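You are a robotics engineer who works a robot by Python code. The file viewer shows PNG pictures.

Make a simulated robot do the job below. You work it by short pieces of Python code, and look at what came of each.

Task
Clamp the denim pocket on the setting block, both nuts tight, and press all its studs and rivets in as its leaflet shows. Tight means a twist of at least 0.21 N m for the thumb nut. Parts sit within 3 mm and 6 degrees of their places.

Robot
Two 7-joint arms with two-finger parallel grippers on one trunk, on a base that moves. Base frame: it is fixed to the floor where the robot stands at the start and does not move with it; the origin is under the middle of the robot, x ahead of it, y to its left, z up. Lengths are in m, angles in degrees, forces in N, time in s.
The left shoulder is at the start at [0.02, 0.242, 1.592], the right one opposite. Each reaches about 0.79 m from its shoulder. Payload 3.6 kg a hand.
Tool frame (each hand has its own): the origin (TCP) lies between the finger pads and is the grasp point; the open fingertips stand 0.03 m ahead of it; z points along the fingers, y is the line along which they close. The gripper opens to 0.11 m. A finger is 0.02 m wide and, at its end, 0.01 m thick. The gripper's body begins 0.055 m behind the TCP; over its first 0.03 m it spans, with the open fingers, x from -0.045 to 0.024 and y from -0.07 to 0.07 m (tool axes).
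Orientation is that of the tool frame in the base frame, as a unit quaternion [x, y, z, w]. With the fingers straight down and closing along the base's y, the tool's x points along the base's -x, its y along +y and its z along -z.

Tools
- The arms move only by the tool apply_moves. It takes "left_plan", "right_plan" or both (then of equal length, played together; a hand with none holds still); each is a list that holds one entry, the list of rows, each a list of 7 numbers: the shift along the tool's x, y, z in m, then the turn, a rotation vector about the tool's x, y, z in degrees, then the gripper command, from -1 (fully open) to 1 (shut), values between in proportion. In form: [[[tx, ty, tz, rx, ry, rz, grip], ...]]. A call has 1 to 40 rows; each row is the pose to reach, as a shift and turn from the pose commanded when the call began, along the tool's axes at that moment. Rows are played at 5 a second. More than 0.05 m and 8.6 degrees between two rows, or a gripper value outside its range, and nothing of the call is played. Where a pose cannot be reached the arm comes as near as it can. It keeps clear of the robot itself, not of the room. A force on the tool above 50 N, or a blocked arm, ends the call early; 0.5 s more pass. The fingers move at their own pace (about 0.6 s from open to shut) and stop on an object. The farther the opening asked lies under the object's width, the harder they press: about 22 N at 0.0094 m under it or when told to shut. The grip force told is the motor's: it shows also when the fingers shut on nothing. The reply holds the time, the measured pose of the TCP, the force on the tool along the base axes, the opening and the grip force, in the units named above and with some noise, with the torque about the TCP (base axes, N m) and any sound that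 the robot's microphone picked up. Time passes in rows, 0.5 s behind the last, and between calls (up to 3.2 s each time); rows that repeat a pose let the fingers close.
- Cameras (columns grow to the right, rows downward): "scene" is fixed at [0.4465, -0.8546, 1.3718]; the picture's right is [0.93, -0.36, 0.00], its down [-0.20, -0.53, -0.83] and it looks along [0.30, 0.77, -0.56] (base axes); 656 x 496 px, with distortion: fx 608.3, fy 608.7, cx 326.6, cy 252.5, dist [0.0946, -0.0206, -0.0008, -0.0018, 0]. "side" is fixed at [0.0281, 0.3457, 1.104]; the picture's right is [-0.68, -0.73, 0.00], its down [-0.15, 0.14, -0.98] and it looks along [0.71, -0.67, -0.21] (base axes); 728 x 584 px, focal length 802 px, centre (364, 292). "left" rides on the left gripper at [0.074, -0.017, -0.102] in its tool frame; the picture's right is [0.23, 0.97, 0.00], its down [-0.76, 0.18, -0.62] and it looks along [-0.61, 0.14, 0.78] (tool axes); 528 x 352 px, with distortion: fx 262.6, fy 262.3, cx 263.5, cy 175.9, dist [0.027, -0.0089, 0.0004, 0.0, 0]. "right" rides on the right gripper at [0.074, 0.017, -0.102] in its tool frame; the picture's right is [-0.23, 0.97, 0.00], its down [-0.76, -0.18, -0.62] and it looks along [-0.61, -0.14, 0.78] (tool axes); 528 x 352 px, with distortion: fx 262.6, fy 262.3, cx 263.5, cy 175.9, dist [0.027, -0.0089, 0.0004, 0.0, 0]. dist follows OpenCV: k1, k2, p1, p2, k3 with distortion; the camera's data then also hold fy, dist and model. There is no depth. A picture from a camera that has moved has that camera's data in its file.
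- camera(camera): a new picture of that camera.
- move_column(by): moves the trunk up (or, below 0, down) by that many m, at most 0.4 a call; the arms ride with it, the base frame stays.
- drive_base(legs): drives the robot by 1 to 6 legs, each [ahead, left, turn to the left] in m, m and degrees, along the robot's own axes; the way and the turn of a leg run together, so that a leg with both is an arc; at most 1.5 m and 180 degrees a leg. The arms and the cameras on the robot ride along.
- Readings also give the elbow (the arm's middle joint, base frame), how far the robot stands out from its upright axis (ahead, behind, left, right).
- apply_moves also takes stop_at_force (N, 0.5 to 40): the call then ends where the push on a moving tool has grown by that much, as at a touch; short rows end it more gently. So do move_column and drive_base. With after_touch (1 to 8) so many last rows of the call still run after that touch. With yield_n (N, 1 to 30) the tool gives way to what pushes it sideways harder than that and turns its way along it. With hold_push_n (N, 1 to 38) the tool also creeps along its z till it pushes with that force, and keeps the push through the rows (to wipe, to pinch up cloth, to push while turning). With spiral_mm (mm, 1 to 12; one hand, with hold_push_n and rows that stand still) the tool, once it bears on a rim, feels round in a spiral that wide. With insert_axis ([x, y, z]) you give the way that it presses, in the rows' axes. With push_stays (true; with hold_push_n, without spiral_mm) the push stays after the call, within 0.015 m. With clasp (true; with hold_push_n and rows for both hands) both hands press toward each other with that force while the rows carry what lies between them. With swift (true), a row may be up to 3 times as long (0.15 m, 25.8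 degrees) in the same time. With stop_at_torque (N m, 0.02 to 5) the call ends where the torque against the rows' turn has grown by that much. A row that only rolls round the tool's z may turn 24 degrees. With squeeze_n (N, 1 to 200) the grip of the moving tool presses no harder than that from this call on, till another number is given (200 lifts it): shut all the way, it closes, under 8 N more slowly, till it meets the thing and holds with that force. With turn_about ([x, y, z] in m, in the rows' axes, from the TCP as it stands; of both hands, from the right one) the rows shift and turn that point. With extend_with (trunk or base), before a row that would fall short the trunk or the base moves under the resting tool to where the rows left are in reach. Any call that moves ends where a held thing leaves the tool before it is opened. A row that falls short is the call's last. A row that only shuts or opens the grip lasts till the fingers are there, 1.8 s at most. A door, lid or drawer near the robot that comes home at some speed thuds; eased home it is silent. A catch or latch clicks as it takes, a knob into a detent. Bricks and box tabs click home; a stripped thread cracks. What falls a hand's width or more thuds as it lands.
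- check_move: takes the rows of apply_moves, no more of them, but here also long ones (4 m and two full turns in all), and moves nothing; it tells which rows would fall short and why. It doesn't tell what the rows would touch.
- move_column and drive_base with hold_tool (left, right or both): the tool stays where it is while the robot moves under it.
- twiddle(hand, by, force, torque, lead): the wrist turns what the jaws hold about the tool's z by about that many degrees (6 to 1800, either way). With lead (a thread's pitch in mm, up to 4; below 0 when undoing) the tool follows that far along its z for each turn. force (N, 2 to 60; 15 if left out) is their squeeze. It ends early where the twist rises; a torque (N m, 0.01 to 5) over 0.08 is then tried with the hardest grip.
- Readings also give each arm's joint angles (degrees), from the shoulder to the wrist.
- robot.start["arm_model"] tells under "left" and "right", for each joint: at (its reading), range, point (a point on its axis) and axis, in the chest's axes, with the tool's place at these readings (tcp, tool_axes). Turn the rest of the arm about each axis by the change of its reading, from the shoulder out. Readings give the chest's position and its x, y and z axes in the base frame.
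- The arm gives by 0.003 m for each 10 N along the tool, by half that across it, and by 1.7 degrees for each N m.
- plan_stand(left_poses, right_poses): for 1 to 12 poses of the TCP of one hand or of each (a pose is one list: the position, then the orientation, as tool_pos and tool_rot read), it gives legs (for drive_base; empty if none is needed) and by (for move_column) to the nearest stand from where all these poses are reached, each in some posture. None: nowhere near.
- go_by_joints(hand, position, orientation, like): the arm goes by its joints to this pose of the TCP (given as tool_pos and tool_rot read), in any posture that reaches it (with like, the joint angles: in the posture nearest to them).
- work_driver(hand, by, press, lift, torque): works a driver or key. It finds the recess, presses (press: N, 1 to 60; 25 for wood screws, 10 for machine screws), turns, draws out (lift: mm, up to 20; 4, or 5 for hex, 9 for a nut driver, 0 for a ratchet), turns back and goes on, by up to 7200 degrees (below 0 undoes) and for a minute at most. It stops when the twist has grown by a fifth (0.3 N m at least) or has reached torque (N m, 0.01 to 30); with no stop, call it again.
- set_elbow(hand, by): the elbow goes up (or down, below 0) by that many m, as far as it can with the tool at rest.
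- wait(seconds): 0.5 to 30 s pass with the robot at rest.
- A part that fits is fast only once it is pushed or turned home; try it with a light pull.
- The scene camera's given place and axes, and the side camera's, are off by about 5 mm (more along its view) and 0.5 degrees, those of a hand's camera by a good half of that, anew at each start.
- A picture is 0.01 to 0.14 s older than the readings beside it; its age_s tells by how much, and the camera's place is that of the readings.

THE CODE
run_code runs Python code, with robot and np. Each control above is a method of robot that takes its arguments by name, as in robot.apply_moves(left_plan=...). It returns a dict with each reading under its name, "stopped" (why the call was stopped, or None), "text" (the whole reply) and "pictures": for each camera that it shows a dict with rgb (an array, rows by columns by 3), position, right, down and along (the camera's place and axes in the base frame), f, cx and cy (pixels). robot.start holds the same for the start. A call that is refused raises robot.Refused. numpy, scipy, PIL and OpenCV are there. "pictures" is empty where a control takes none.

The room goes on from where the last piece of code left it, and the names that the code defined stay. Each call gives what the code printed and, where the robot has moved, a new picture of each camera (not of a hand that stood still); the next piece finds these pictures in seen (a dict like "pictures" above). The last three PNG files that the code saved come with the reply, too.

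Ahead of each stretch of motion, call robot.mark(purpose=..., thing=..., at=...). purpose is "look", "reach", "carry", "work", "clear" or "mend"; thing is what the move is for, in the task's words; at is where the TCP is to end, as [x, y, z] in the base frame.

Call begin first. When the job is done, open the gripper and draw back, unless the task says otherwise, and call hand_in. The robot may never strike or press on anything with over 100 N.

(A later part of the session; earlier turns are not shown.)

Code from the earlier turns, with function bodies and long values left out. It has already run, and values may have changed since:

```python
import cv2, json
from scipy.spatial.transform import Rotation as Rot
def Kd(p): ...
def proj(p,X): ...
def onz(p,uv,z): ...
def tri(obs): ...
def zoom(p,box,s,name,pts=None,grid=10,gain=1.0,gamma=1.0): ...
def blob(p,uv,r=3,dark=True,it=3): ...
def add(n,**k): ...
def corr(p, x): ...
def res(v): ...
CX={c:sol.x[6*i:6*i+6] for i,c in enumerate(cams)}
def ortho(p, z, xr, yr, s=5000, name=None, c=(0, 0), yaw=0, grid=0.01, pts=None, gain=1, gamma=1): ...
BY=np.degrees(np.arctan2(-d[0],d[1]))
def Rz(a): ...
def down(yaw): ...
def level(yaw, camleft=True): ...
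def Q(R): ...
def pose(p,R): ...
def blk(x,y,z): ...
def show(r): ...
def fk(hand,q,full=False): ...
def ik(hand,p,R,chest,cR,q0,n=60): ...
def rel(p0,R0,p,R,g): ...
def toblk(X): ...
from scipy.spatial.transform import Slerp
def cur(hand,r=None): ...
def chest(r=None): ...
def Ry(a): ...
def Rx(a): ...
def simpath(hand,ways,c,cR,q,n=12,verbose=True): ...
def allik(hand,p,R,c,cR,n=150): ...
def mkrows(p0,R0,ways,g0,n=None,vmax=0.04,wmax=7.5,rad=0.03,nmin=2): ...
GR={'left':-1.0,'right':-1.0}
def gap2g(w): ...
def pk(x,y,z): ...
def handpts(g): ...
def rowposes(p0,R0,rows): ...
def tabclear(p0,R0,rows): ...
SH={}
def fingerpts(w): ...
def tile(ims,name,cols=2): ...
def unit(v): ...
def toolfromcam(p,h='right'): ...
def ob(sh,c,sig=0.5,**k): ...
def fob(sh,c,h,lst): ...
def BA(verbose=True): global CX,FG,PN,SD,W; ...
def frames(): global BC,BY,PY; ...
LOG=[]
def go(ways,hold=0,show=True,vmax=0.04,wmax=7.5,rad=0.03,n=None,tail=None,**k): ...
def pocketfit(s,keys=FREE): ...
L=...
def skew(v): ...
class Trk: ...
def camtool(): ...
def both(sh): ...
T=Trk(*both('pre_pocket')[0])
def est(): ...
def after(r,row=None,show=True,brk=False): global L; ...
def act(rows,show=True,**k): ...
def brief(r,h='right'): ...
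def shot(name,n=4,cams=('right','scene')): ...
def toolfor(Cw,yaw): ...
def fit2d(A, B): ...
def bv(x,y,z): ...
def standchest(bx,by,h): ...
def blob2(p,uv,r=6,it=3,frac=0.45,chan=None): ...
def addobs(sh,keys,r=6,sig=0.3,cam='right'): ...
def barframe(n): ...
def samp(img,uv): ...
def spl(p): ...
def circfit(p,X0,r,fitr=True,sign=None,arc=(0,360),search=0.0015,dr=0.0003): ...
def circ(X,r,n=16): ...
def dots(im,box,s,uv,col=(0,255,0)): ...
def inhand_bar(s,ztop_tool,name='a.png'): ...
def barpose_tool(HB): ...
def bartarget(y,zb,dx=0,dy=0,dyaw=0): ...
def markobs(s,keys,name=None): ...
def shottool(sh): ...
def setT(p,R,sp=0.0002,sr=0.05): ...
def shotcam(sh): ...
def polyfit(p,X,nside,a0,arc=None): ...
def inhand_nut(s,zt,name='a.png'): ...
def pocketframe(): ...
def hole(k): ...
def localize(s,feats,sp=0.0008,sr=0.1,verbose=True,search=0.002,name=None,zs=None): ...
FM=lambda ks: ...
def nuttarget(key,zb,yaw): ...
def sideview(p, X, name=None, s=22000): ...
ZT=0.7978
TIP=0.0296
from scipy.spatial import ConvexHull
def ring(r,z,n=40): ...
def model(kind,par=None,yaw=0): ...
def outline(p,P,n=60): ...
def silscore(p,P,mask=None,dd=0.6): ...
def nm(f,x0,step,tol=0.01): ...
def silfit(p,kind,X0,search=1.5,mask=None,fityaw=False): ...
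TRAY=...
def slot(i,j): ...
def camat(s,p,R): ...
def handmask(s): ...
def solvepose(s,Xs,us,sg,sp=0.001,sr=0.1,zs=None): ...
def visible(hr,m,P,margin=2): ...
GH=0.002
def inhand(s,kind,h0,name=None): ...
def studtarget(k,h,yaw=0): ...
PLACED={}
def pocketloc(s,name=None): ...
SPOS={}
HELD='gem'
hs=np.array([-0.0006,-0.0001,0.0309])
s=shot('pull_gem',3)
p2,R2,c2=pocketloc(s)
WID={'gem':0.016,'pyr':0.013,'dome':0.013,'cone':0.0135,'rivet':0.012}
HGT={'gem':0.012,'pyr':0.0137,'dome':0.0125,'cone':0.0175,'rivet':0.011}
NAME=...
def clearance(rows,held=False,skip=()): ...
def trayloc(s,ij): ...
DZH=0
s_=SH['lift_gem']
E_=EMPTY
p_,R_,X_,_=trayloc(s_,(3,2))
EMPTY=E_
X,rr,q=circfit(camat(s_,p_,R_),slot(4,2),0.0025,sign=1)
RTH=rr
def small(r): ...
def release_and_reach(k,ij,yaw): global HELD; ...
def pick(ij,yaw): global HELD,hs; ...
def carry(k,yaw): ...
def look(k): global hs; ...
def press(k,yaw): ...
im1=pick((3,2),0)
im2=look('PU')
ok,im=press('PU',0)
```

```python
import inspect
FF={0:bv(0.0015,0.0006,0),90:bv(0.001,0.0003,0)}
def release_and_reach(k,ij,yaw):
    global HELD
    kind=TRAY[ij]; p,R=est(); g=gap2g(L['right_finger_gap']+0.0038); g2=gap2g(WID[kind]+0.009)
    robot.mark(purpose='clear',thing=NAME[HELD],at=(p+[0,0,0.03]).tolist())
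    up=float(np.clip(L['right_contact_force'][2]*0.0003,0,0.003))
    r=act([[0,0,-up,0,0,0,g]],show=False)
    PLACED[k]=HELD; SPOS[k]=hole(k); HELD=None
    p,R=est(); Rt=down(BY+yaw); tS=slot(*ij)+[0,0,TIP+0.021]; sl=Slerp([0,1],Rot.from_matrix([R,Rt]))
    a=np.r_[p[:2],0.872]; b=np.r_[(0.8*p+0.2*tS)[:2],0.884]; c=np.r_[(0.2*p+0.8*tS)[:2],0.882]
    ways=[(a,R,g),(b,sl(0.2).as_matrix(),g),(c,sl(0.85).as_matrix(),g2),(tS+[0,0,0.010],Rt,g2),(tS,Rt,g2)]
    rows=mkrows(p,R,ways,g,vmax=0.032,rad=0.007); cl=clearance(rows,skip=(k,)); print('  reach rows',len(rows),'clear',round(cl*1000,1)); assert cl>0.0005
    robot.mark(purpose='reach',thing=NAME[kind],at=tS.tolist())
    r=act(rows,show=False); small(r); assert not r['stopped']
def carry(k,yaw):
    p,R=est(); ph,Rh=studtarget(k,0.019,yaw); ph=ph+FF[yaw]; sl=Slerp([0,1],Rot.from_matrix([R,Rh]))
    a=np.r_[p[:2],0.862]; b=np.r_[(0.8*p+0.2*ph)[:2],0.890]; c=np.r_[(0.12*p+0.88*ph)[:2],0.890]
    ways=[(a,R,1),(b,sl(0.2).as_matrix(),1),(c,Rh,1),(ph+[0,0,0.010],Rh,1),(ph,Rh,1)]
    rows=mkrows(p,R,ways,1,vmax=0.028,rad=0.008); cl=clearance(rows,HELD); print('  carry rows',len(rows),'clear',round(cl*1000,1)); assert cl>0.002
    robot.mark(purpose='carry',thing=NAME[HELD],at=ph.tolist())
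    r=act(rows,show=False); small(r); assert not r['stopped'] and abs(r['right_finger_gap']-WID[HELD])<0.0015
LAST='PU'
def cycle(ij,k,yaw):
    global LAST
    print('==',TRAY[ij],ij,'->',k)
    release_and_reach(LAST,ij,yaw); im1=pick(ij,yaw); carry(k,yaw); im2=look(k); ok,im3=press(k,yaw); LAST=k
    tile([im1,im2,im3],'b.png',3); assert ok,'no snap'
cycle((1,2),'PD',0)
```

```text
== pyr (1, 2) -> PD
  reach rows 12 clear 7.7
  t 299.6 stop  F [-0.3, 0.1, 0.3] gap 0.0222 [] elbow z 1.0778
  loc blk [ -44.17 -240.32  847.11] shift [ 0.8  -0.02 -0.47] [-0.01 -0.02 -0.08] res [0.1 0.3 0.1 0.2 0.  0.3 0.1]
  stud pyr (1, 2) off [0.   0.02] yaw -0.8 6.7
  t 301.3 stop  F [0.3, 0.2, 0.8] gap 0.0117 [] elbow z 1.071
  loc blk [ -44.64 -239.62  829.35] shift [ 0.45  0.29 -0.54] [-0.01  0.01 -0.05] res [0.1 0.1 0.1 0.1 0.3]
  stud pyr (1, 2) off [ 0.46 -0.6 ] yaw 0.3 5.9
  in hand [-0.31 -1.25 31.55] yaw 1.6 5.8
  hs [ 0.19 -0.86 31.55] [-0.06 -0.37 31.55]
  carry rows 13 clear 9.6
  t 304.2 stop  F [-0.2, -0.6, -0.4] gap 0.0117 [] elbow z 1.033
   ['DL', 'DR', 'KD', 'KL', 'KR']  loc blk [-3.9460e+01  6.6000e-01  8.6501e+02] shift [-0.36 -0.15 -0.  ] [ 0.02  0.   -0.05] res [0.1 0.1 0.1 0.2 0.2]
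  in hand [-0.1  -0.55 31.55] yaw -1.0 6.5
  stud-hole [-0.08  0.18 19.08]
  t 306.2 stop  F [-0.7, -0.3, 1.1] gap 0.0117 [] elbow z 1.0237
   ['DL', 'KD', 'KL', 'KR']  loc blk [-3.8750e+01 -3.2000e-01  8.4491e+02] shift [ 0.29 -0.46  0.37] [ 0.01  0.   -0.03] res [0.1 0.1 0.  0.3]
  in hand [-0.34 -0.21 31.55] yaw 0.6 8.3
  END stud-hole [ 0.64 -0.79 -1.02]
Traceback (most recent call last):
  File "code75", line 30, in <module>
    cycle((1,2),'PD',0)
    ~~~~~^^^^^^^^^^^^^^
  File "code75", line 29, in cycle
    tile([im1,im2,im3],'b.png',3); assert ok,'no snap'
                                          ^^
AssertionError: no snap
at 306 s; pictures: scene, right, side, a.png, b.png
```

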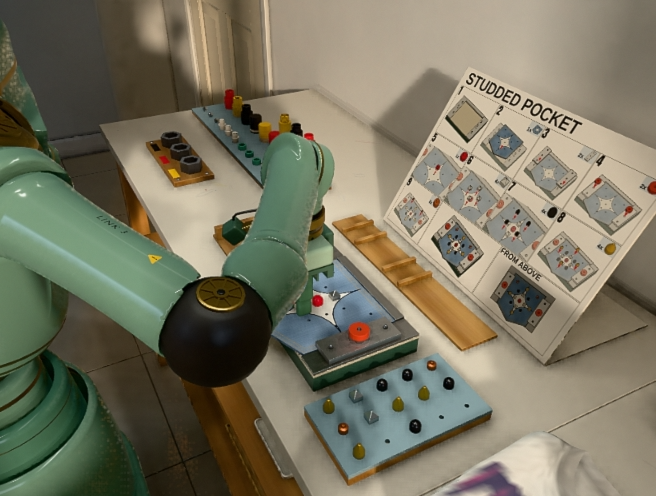

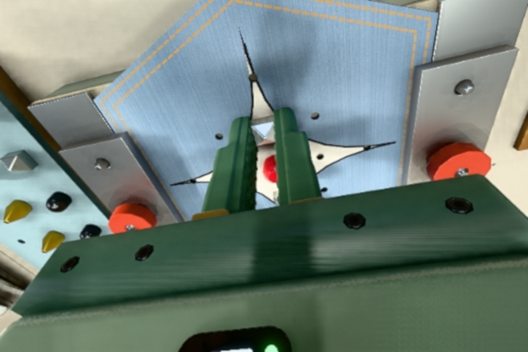

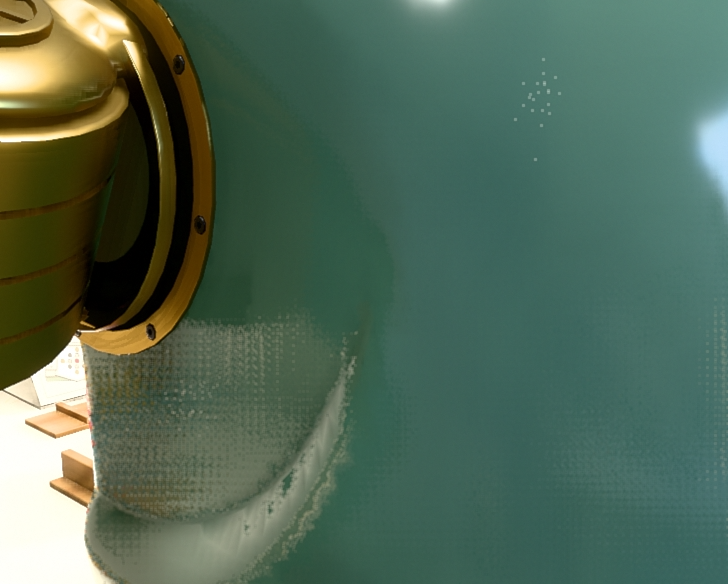

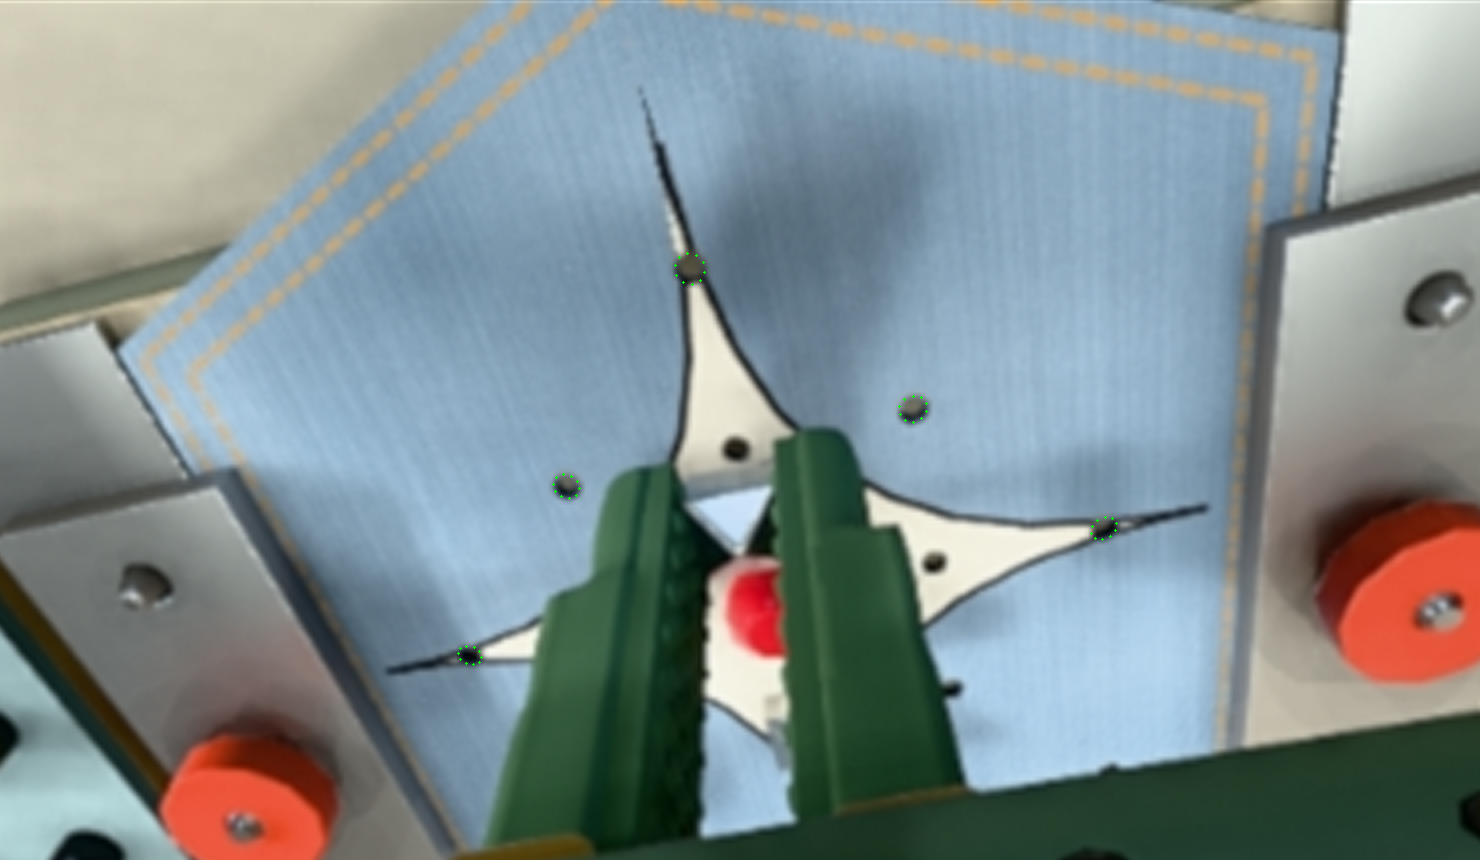

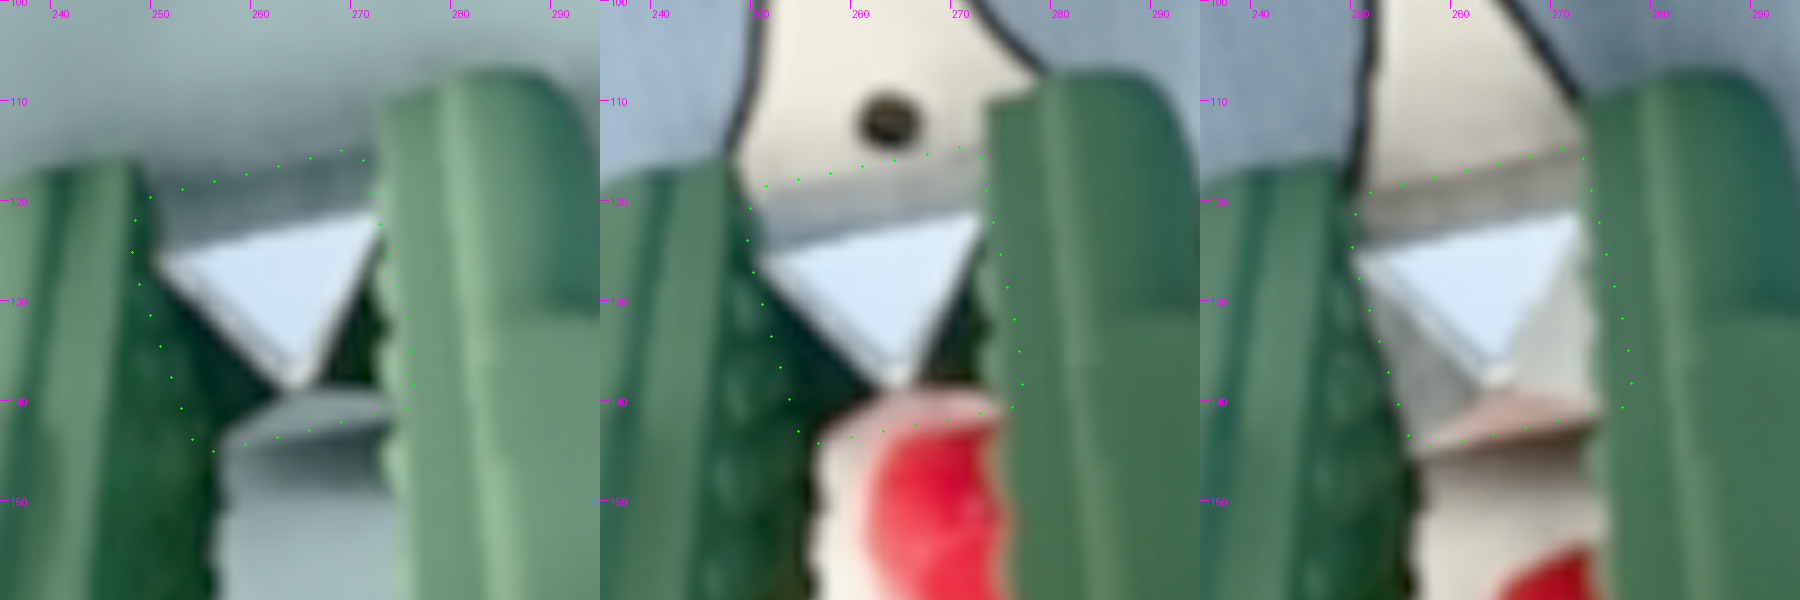

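```python
p,R=est(); d=R.T@bv(-0.0004,0.0004,0)
robot.mark(purpose='work',thing='pyramid stud',at=(p-[0,0,0.001]).tolist())
r=act([[d[0],d[1],z,0,0,0,1] for z in(0.0008,0.0016,0.0024,0.0024)],show=False,stop_at_force=12); small(r)
s=shot('tmp',4,('right',)); p2,R2,c2=pocketloc(s,'a.png'); h1,sy,im=inhand(s,HELD,hs,'b.png'); print((Rz(-BY)@(p2+R2@hs-hole('PD'))*1000).round(2)); print(r['right_tool_pos'],[l['right_tool_pos'] for l in LOG[-3:]])
```

```text
t 307.2 stop  F [1.4, -1.8, 9.1] gap 0.0117 ['heard: snap'] elbow z 1.0237
   ['DL', 'KD', 'KL', 'KR']  loc blk [-3.9260e+01  1.0000e-01  8.4512e+02] shift [-0.19 -0.5  -0.6 ] [-0.    0.01 -0.02] res [0.1 0.2 0.2 0.2]
  in hand [-0.27 -1.41 31.55] yaw -0.0 8.2
[ 0.29 -0.46 -0.81]
[0.6621, -0.204, 0.8452] [[0.6615, -0.2031, 0.8653], [0.6626, -0.2044, 0.8451], [0.6621, -0.204, 0.8452]]
at 307 s; pictures: scene, side, a.png, b.png
```

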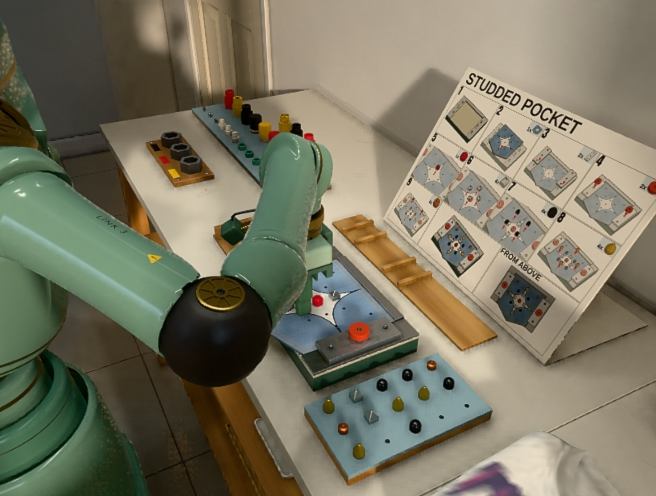

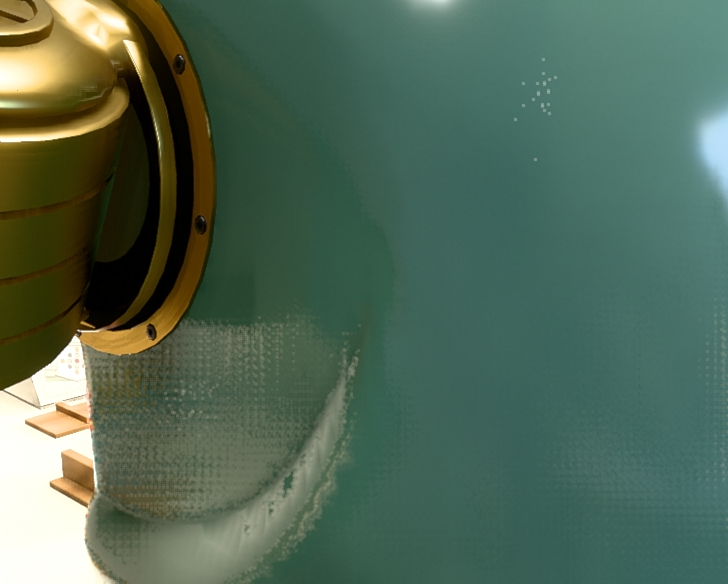

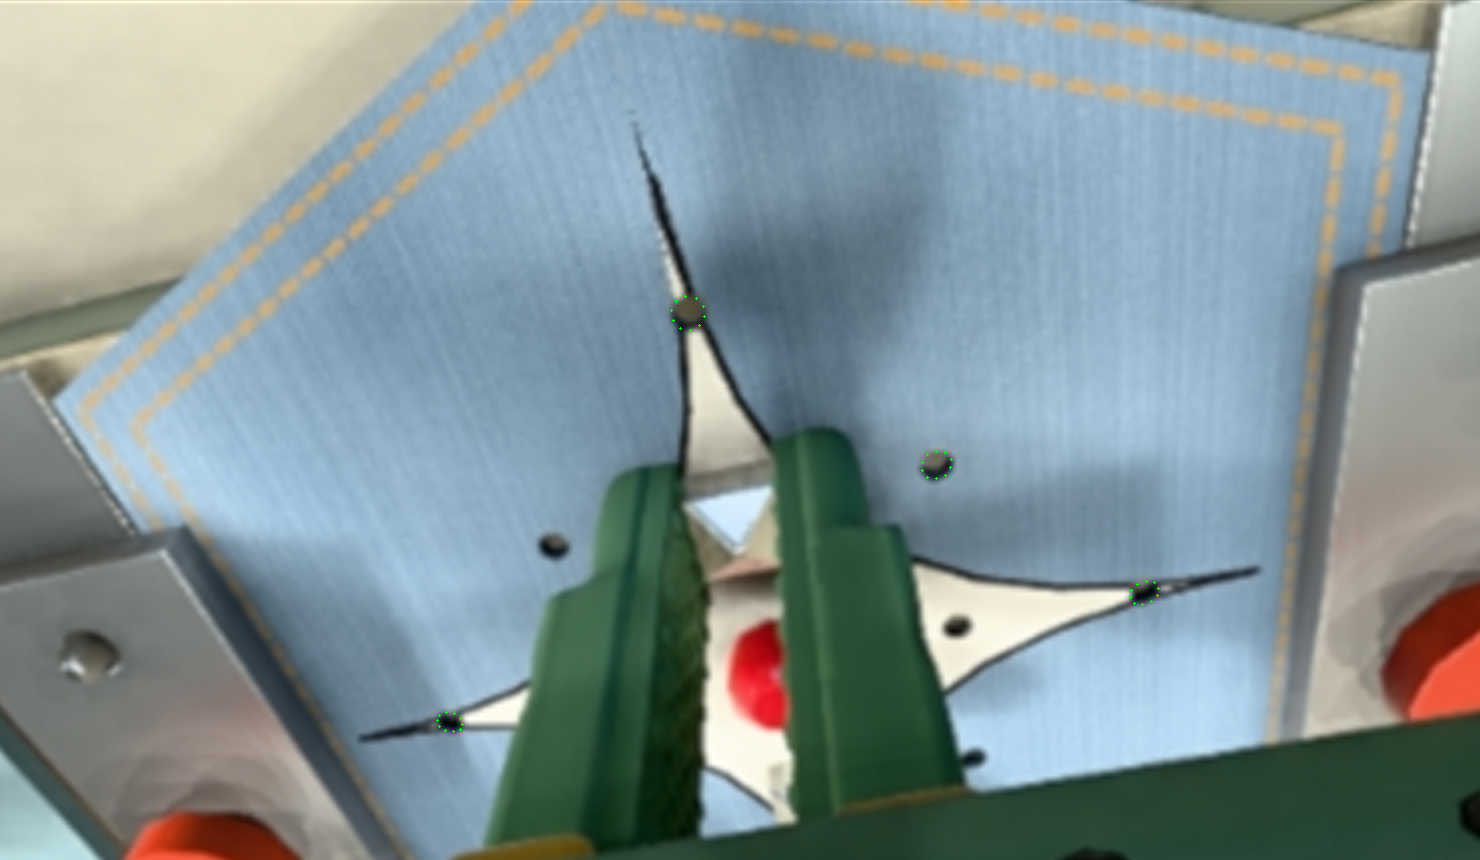

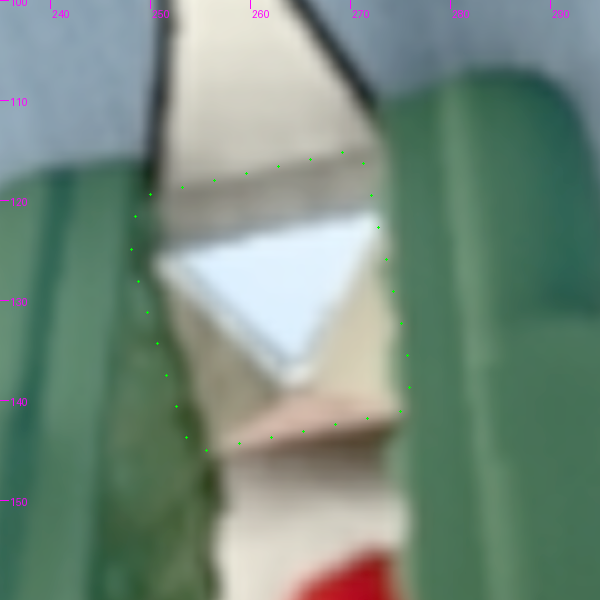

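```python
F=np.array(r['right_contact_force']); setT(p2-R2@((R2.T@F)*[0.00015,0.00015,0.0003]),R2,0.0004)
_pick=pick
def pick(ij,yaw):
    im=_pick(ij,yaw); hs[1]=0.0; return im
def press(k,yaw):
    p,R=est(); hh=[0.0155,0.012,0.009,0.0065,0.004,0.0018,-0.0003,-0.002,-0.003]
    rows=[rel(p,R,*studtarget(k,h,yaw),1) for h in hh]
    robot.mark(purpose='work',thing=NAME[HELD],at=studtarget(k,0,yaw)[0].tolist())
    r=act(rows,show=False,stop_at_force=13); h=small(r)
    s=shot('tmp',3,('right',)); p2,R2,c2=pocketloc(s); h1,sy,im=inhand(s,HELD,hs)
    d=Rz(-BY)@(p2+R2@hs-hole(k)); print('  END stud-hole',(d*1000).round(2))
    F=np.array(r['right_contact_force']); setT(p2-R2@((R2.T@F)*[0.00015,0.00015,0.0003]),R2,0.0004)
    return any('snap' in x for x in h),im
def look(k):
    global hs
    s=shot('tmp',4,('right',)); p2,R2,c2=pocketloc(s,'a.png'); setT(p2,R2,0.0002)
    h1,sy,im=inhand(s,HELD,hs); assert abs(h1[0]-hs[0])<0.0012
    hs=np.r_[0.5*(hs[0]+h1[0]),hs[1],hs[2]]
    d=Rz(-BY)@(p2+R2@hs-hole(k)); print('  stud-hole',(d*1000).round(2)); assert np.abs(d[:2]).max()<0.004; return im
release_and_reach('PD',(1,1),90); im1=pick((1,1),90); carry('PL',90); im2=look('PL'); tile([im1,im2],'b.png')
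```

```text
reach rows 16 clear 7.7
  t 311.5 stop  F [0.2, 0.5, 0.6] gap 0.0222 [] elbow z 1.0744
  loc blk [ -44.21 -205.01  847.68] shift [ 0.13  0.22 -0.65] [-0.02  0.02 -0.03] res [0.  0.2 0.4 0.1 0.1 0.1 0.1 0.1]
  stud pyr (1, 1) off [ 0.23 -0.  ] yaw -0.3 4.9
  t 313.2 stop  F [-0.5, -0.7, 0.7] gap 0.0119 [] elbow z 1.0716
  loc blk [ -45.36 -203.91  829.11] shift [-0.28  0.51 -0.13] [-0.01  0.06 -0.08] res [0.2 0.  0.1 0.1 0.2 0.1 0.2 0. ]
  stud pyr (1, 1) off [ 1.11 -0.09] yaw -0.1 5.2
  in hand [ 0.72 -1.59 31.31] yaw -0.0 5.2
  hs [ 0.63 -0.49 31.31] [ 0.67 -0.48 31.31]
  carry rows 13 clear 12.0
  t 316.3 stop  F [-0.2, -0.7, -0.1] gap 0.0119 [] elbow z 1.0112
   ['C', 'PU', 'PD', 'UL', 'UR', 'DL', 'RL', 'KU', 'KD']  loc blk [-10.16  29.89 864.42] shift [ 0.3   0.12 -0.46] [-0.    0.02 -0.03] res [0.4 0.2 0.3 0.  0.2 0.1 0.1 0.2 0.2]
  in hand [ 2.17 -1.4  31.31] yaw 0.5 5.7
Traceback (most recent call last):
  File "code77", line 21, in <module>
    release_and_reach('PD',(1,1),90); im1=pick((1,1),90); carry('PL',90); im2=look('PL'); tile([im1,im2],'b.png')
                                                                              ~~~~^^^^^^
  File "code77", line 18, in look
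    h1,sy,im=inhand(s,HELD,hs); assert abs(h1[0]-hs[0])<0.0012
                                       ^^^^^^^^^^^^^^^^^^^^^^^
AssertionError
at 316 s; pictures: scene, right, side, a.png
```

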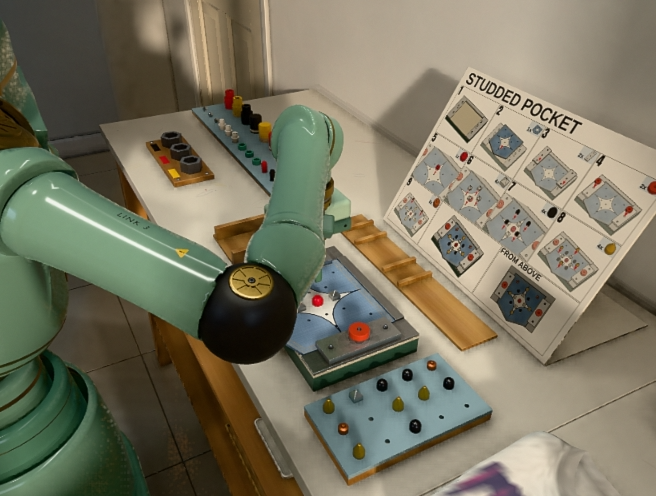

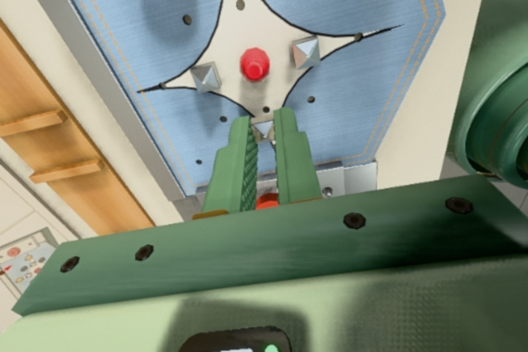

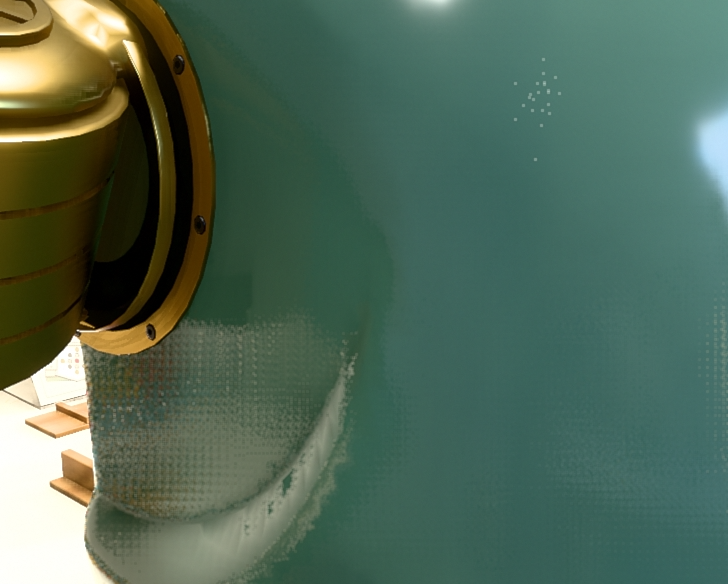

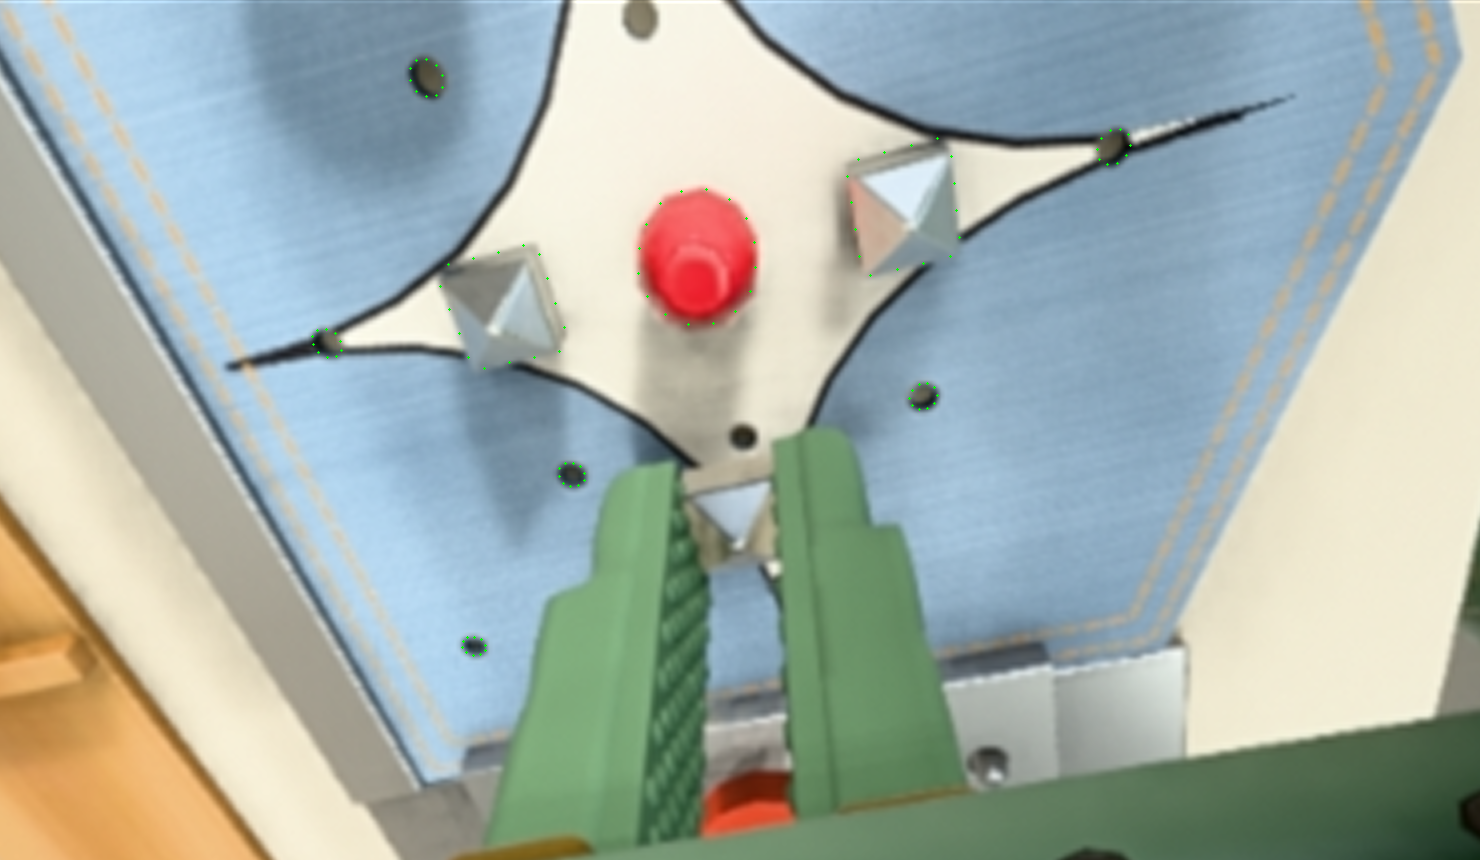

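```python
def inhand(s,kind,h0,name=None):
    hr=corr(s['right'],CX['right']); p,R=toolfromcam(s['right']); m=handmask(s); P=model(kind)
    def mk(pts,N):
        q=np.round(pts+1.5*N).astype(int); return 1.0-0.98*m[q[:,1],q[:,0]]
    xs=h0[0]+np.arange(-0.002,0.00201,0.00005)
    sc_=np.array([silscore(hr,P+p+R@np.array([x,0,h0[2]]),mk)-0.25*((x-h0[0])*1e3)**2 for x in xs]); h=np.array([xs[sc_.argmax()],0,h0[2]])
    print('  in hand',(h*1000).round(2),round(sc_.max(),1))
    box=(235,100,295,160); im=dots(zoom(hr,box,8,None,gamma=0.7),box,8,outline(hr,P+p+R@h,30)[0])
    if name: im.save(name)
    return h,0,im
im2=look('PL'); ok,im3=press('PL',90); LAST='PL'; tile([im1,im2,im3],'b.png',3); print(ok)
```

```text
['C', 'PU', 'PD', 'UL', 'UR', 'DL', 'RL', 'KU', 'KD']  loc blk [-10.13  29.89 864.42] shift [ 0.03  0.   -0.01] [-0.    0.02 -0.01] res [0.4 0.2 0.4 0.  0.1 0.1 0.1 0.1 0.2]
  in hand [ 0.72  0.   31.31] 5.5
  stud-hole [ 1.12  1.06 18.73]
  t 318.3 stop  F [0.2, 0.8, 7.6] gap 0.0119 ['heard: snap'] elbow z 0.997
   ['C', 'PU', 'PD', 'PR', 'UL', 'UR', 'DL', 'RL', 'KU', 'KD']  loc blk [-11.19  28.74 845.59] shift [-0.19 -1.36 -0.03] [-0.01  0.02 -0.08] res [0.5 0.2 0.3 0.1 0.  0.1 0.1 0.1 0.1 0.2]
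  in hand [ 0.6   0.   31.31] 5.3
  END stud-hole [ 0.07 -0.01 -0.11]
True
at 318 s; pictures: scene, right, side, a.png, b.png
```

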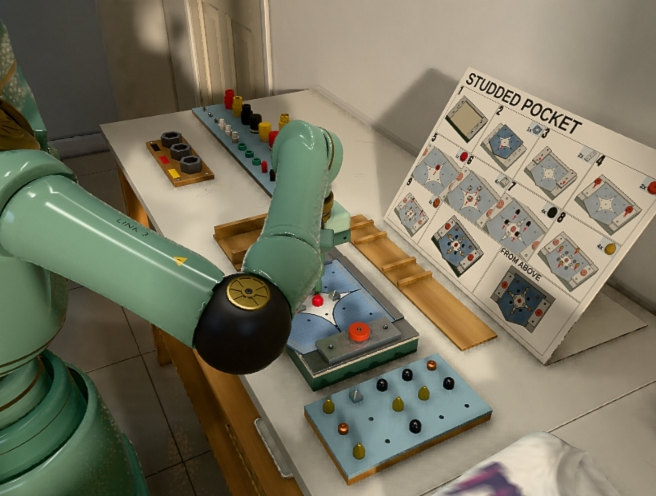

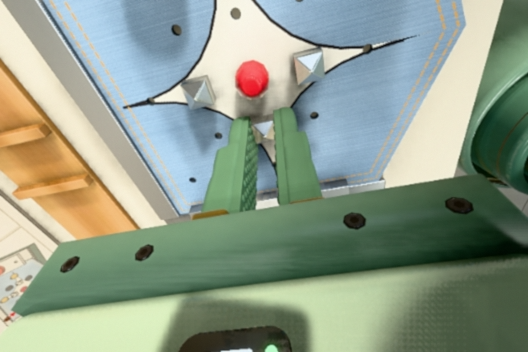

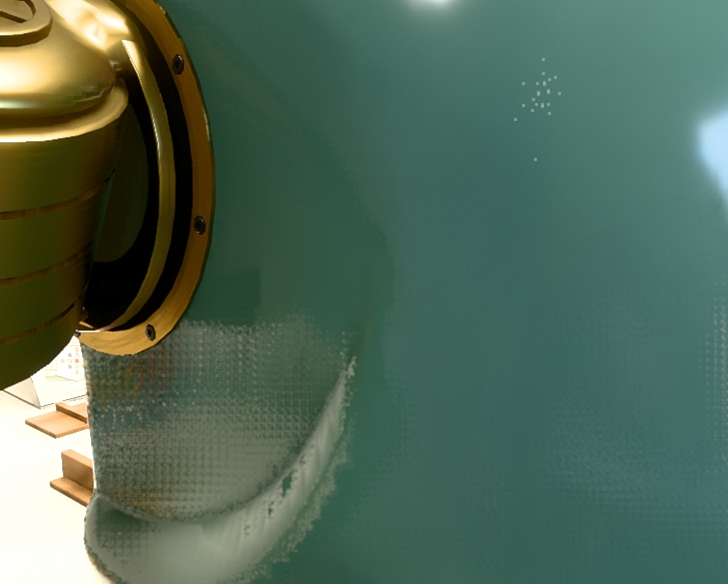

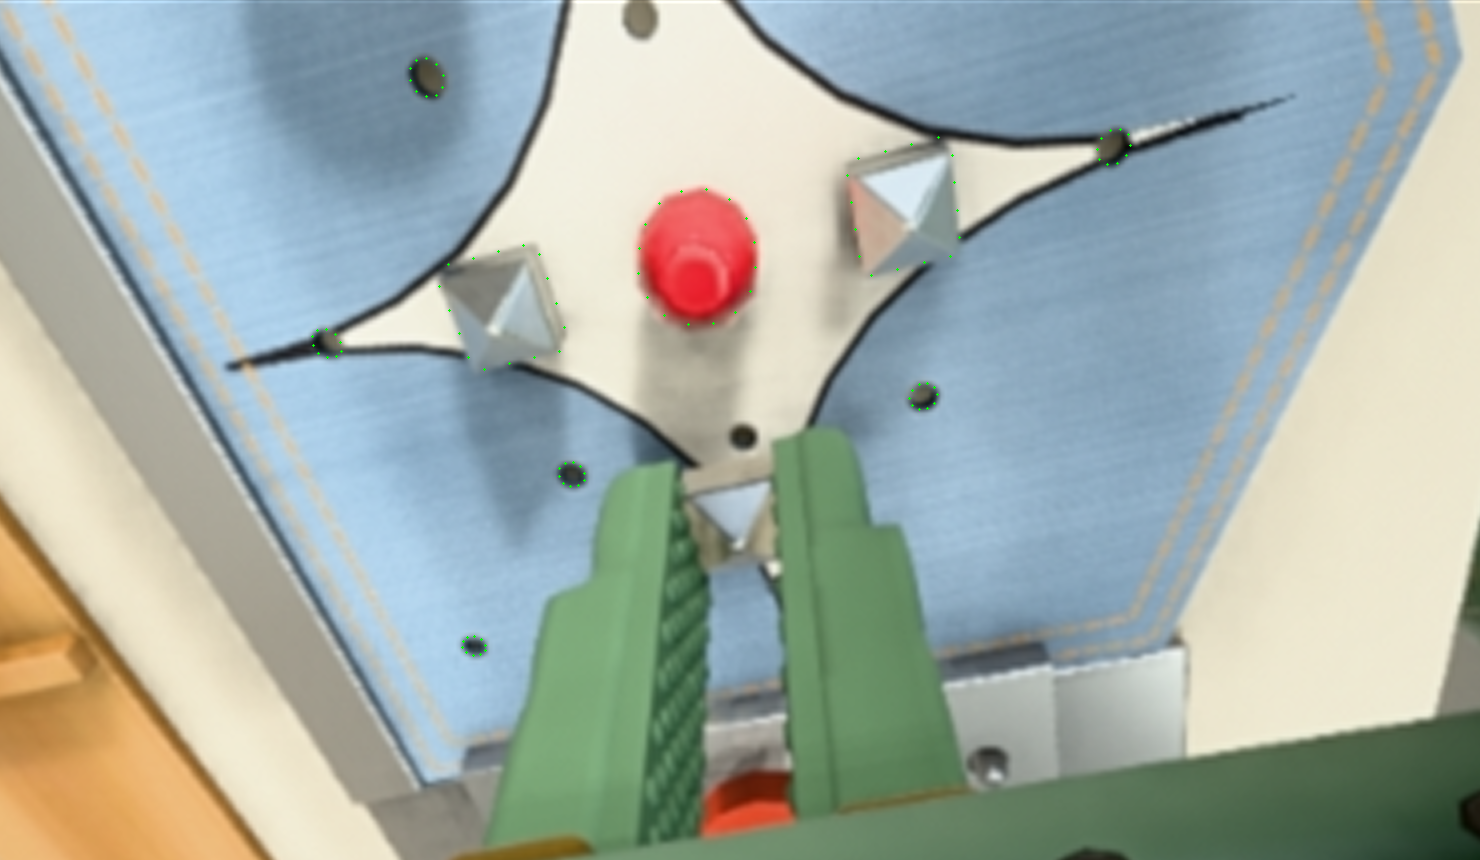

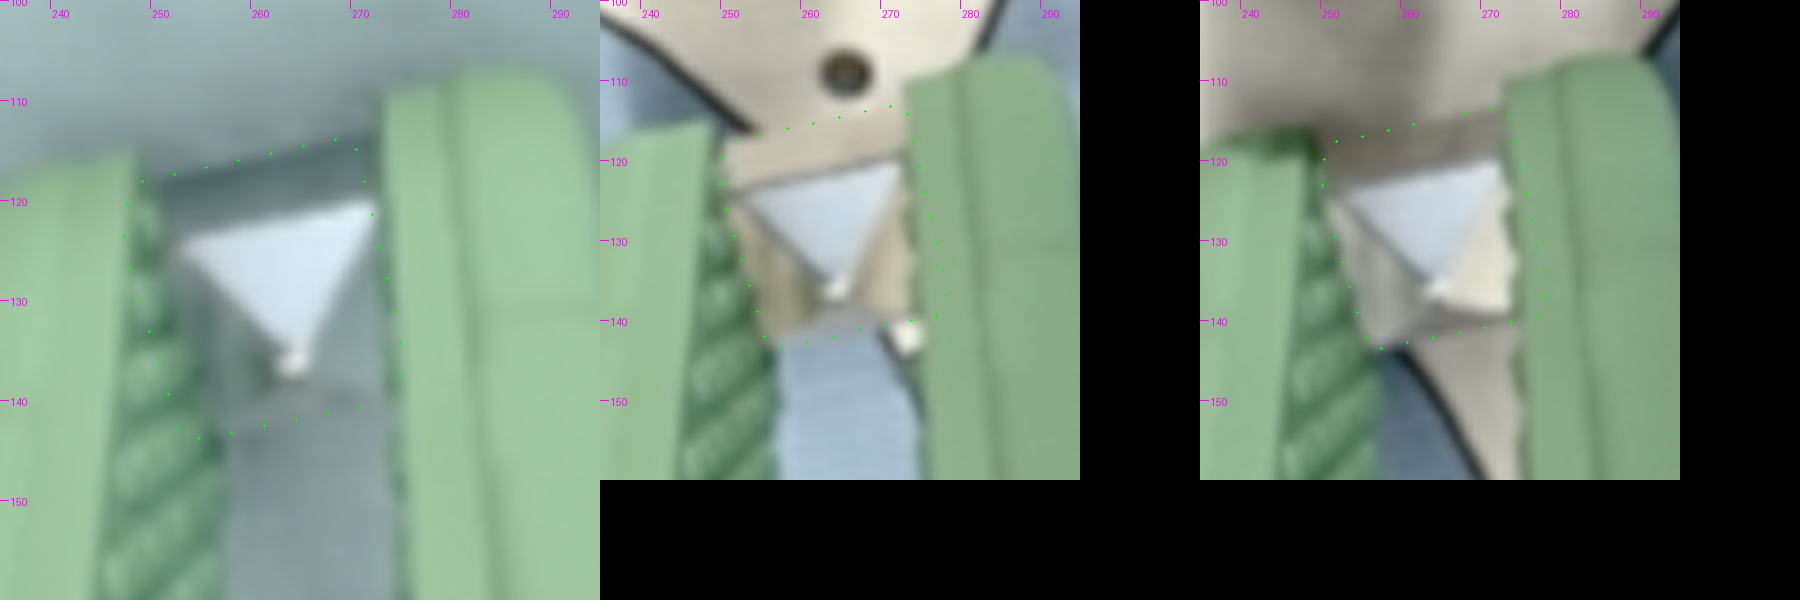

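```python
FF[90]=bv(0.0001,-0.0004,0)
cycle((1,0),'PR',90)
```

```text
== pyr (1, 0) -> PR
  reach rows 10 clear 7.7
  t 321.5 stop  F [0.2, 0.9, 0.2] gap 0.0219 [] elbow z 1.0652
  loc blk [ -44.95 -169.11  847.71] shift [ 0.05 -0.2  -0.51] [-0.03  0.   -0.  ] res [0.1 0.2 0.4 0.1 0.2 0.1 0.2 0.1]
  stud pyr (1, 0) off [0.3  0.12] yaw -0.8 5.2
  t 323.2 stop  F [0.2, -0.4, 0.2] gap 0.012 [] elbow z 1.0612
  loc blk [ -44.55 -167.61  830.3 ] shift [0.08 0.93 0.01] [-0.03  0.02 -0.27] res [0.1 0.3 0.1 0.3 0.2 0.2 0.1]
  stud pyr (1, 0) off [1.87 0.31] yaw 0.4 5.3
  in hand [ 0.56  0.   32.5 ] 5.2
  hs [ 0.81  0.36 32.5 ] [ 0.69  0.   32.5 ]
  carry rows 10 clear 12.1
  t 325.6 stop  F [0.1, -0.4, 0.2] gap 0.012 [] elbow z 1.0161
   ['UR', 'DR', 'RR', 'KU', 'KD', 'KR']  loc blk [-12.94 -27.4  866.12] shift [-0.88  0.39 -0.63] [0.01 0.01 0.  ] res [0.1 0.  0.  0.1 0.1 0.1]
  in hand [ 0.44  0.   32.5 ] 7.5
  stud-hole [-1.59 -0.02 19.23]
  t 327.7 stop  F [-1.4, 2.3, 4.0] gap 0.012 ['heard: snap'] elbow z 1.0076
   ['UR', 'DR', 'RR', 'KU', 'KD', 'KR']  loc blk [-11.1  -26.93 845.9 ] shift [-0.35 -0.66 -1.3 ] [-0.    0.02 -0.04] res [0.1 0.1 0.  0.2 0.  0.1]
  in hand [ 0.41  0.   32.5 ] 6.2
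  END stud-hole [ 0.1   0.35 -0.98]
at 328 s; pictures: scene, right, side, a.png, b.png
```

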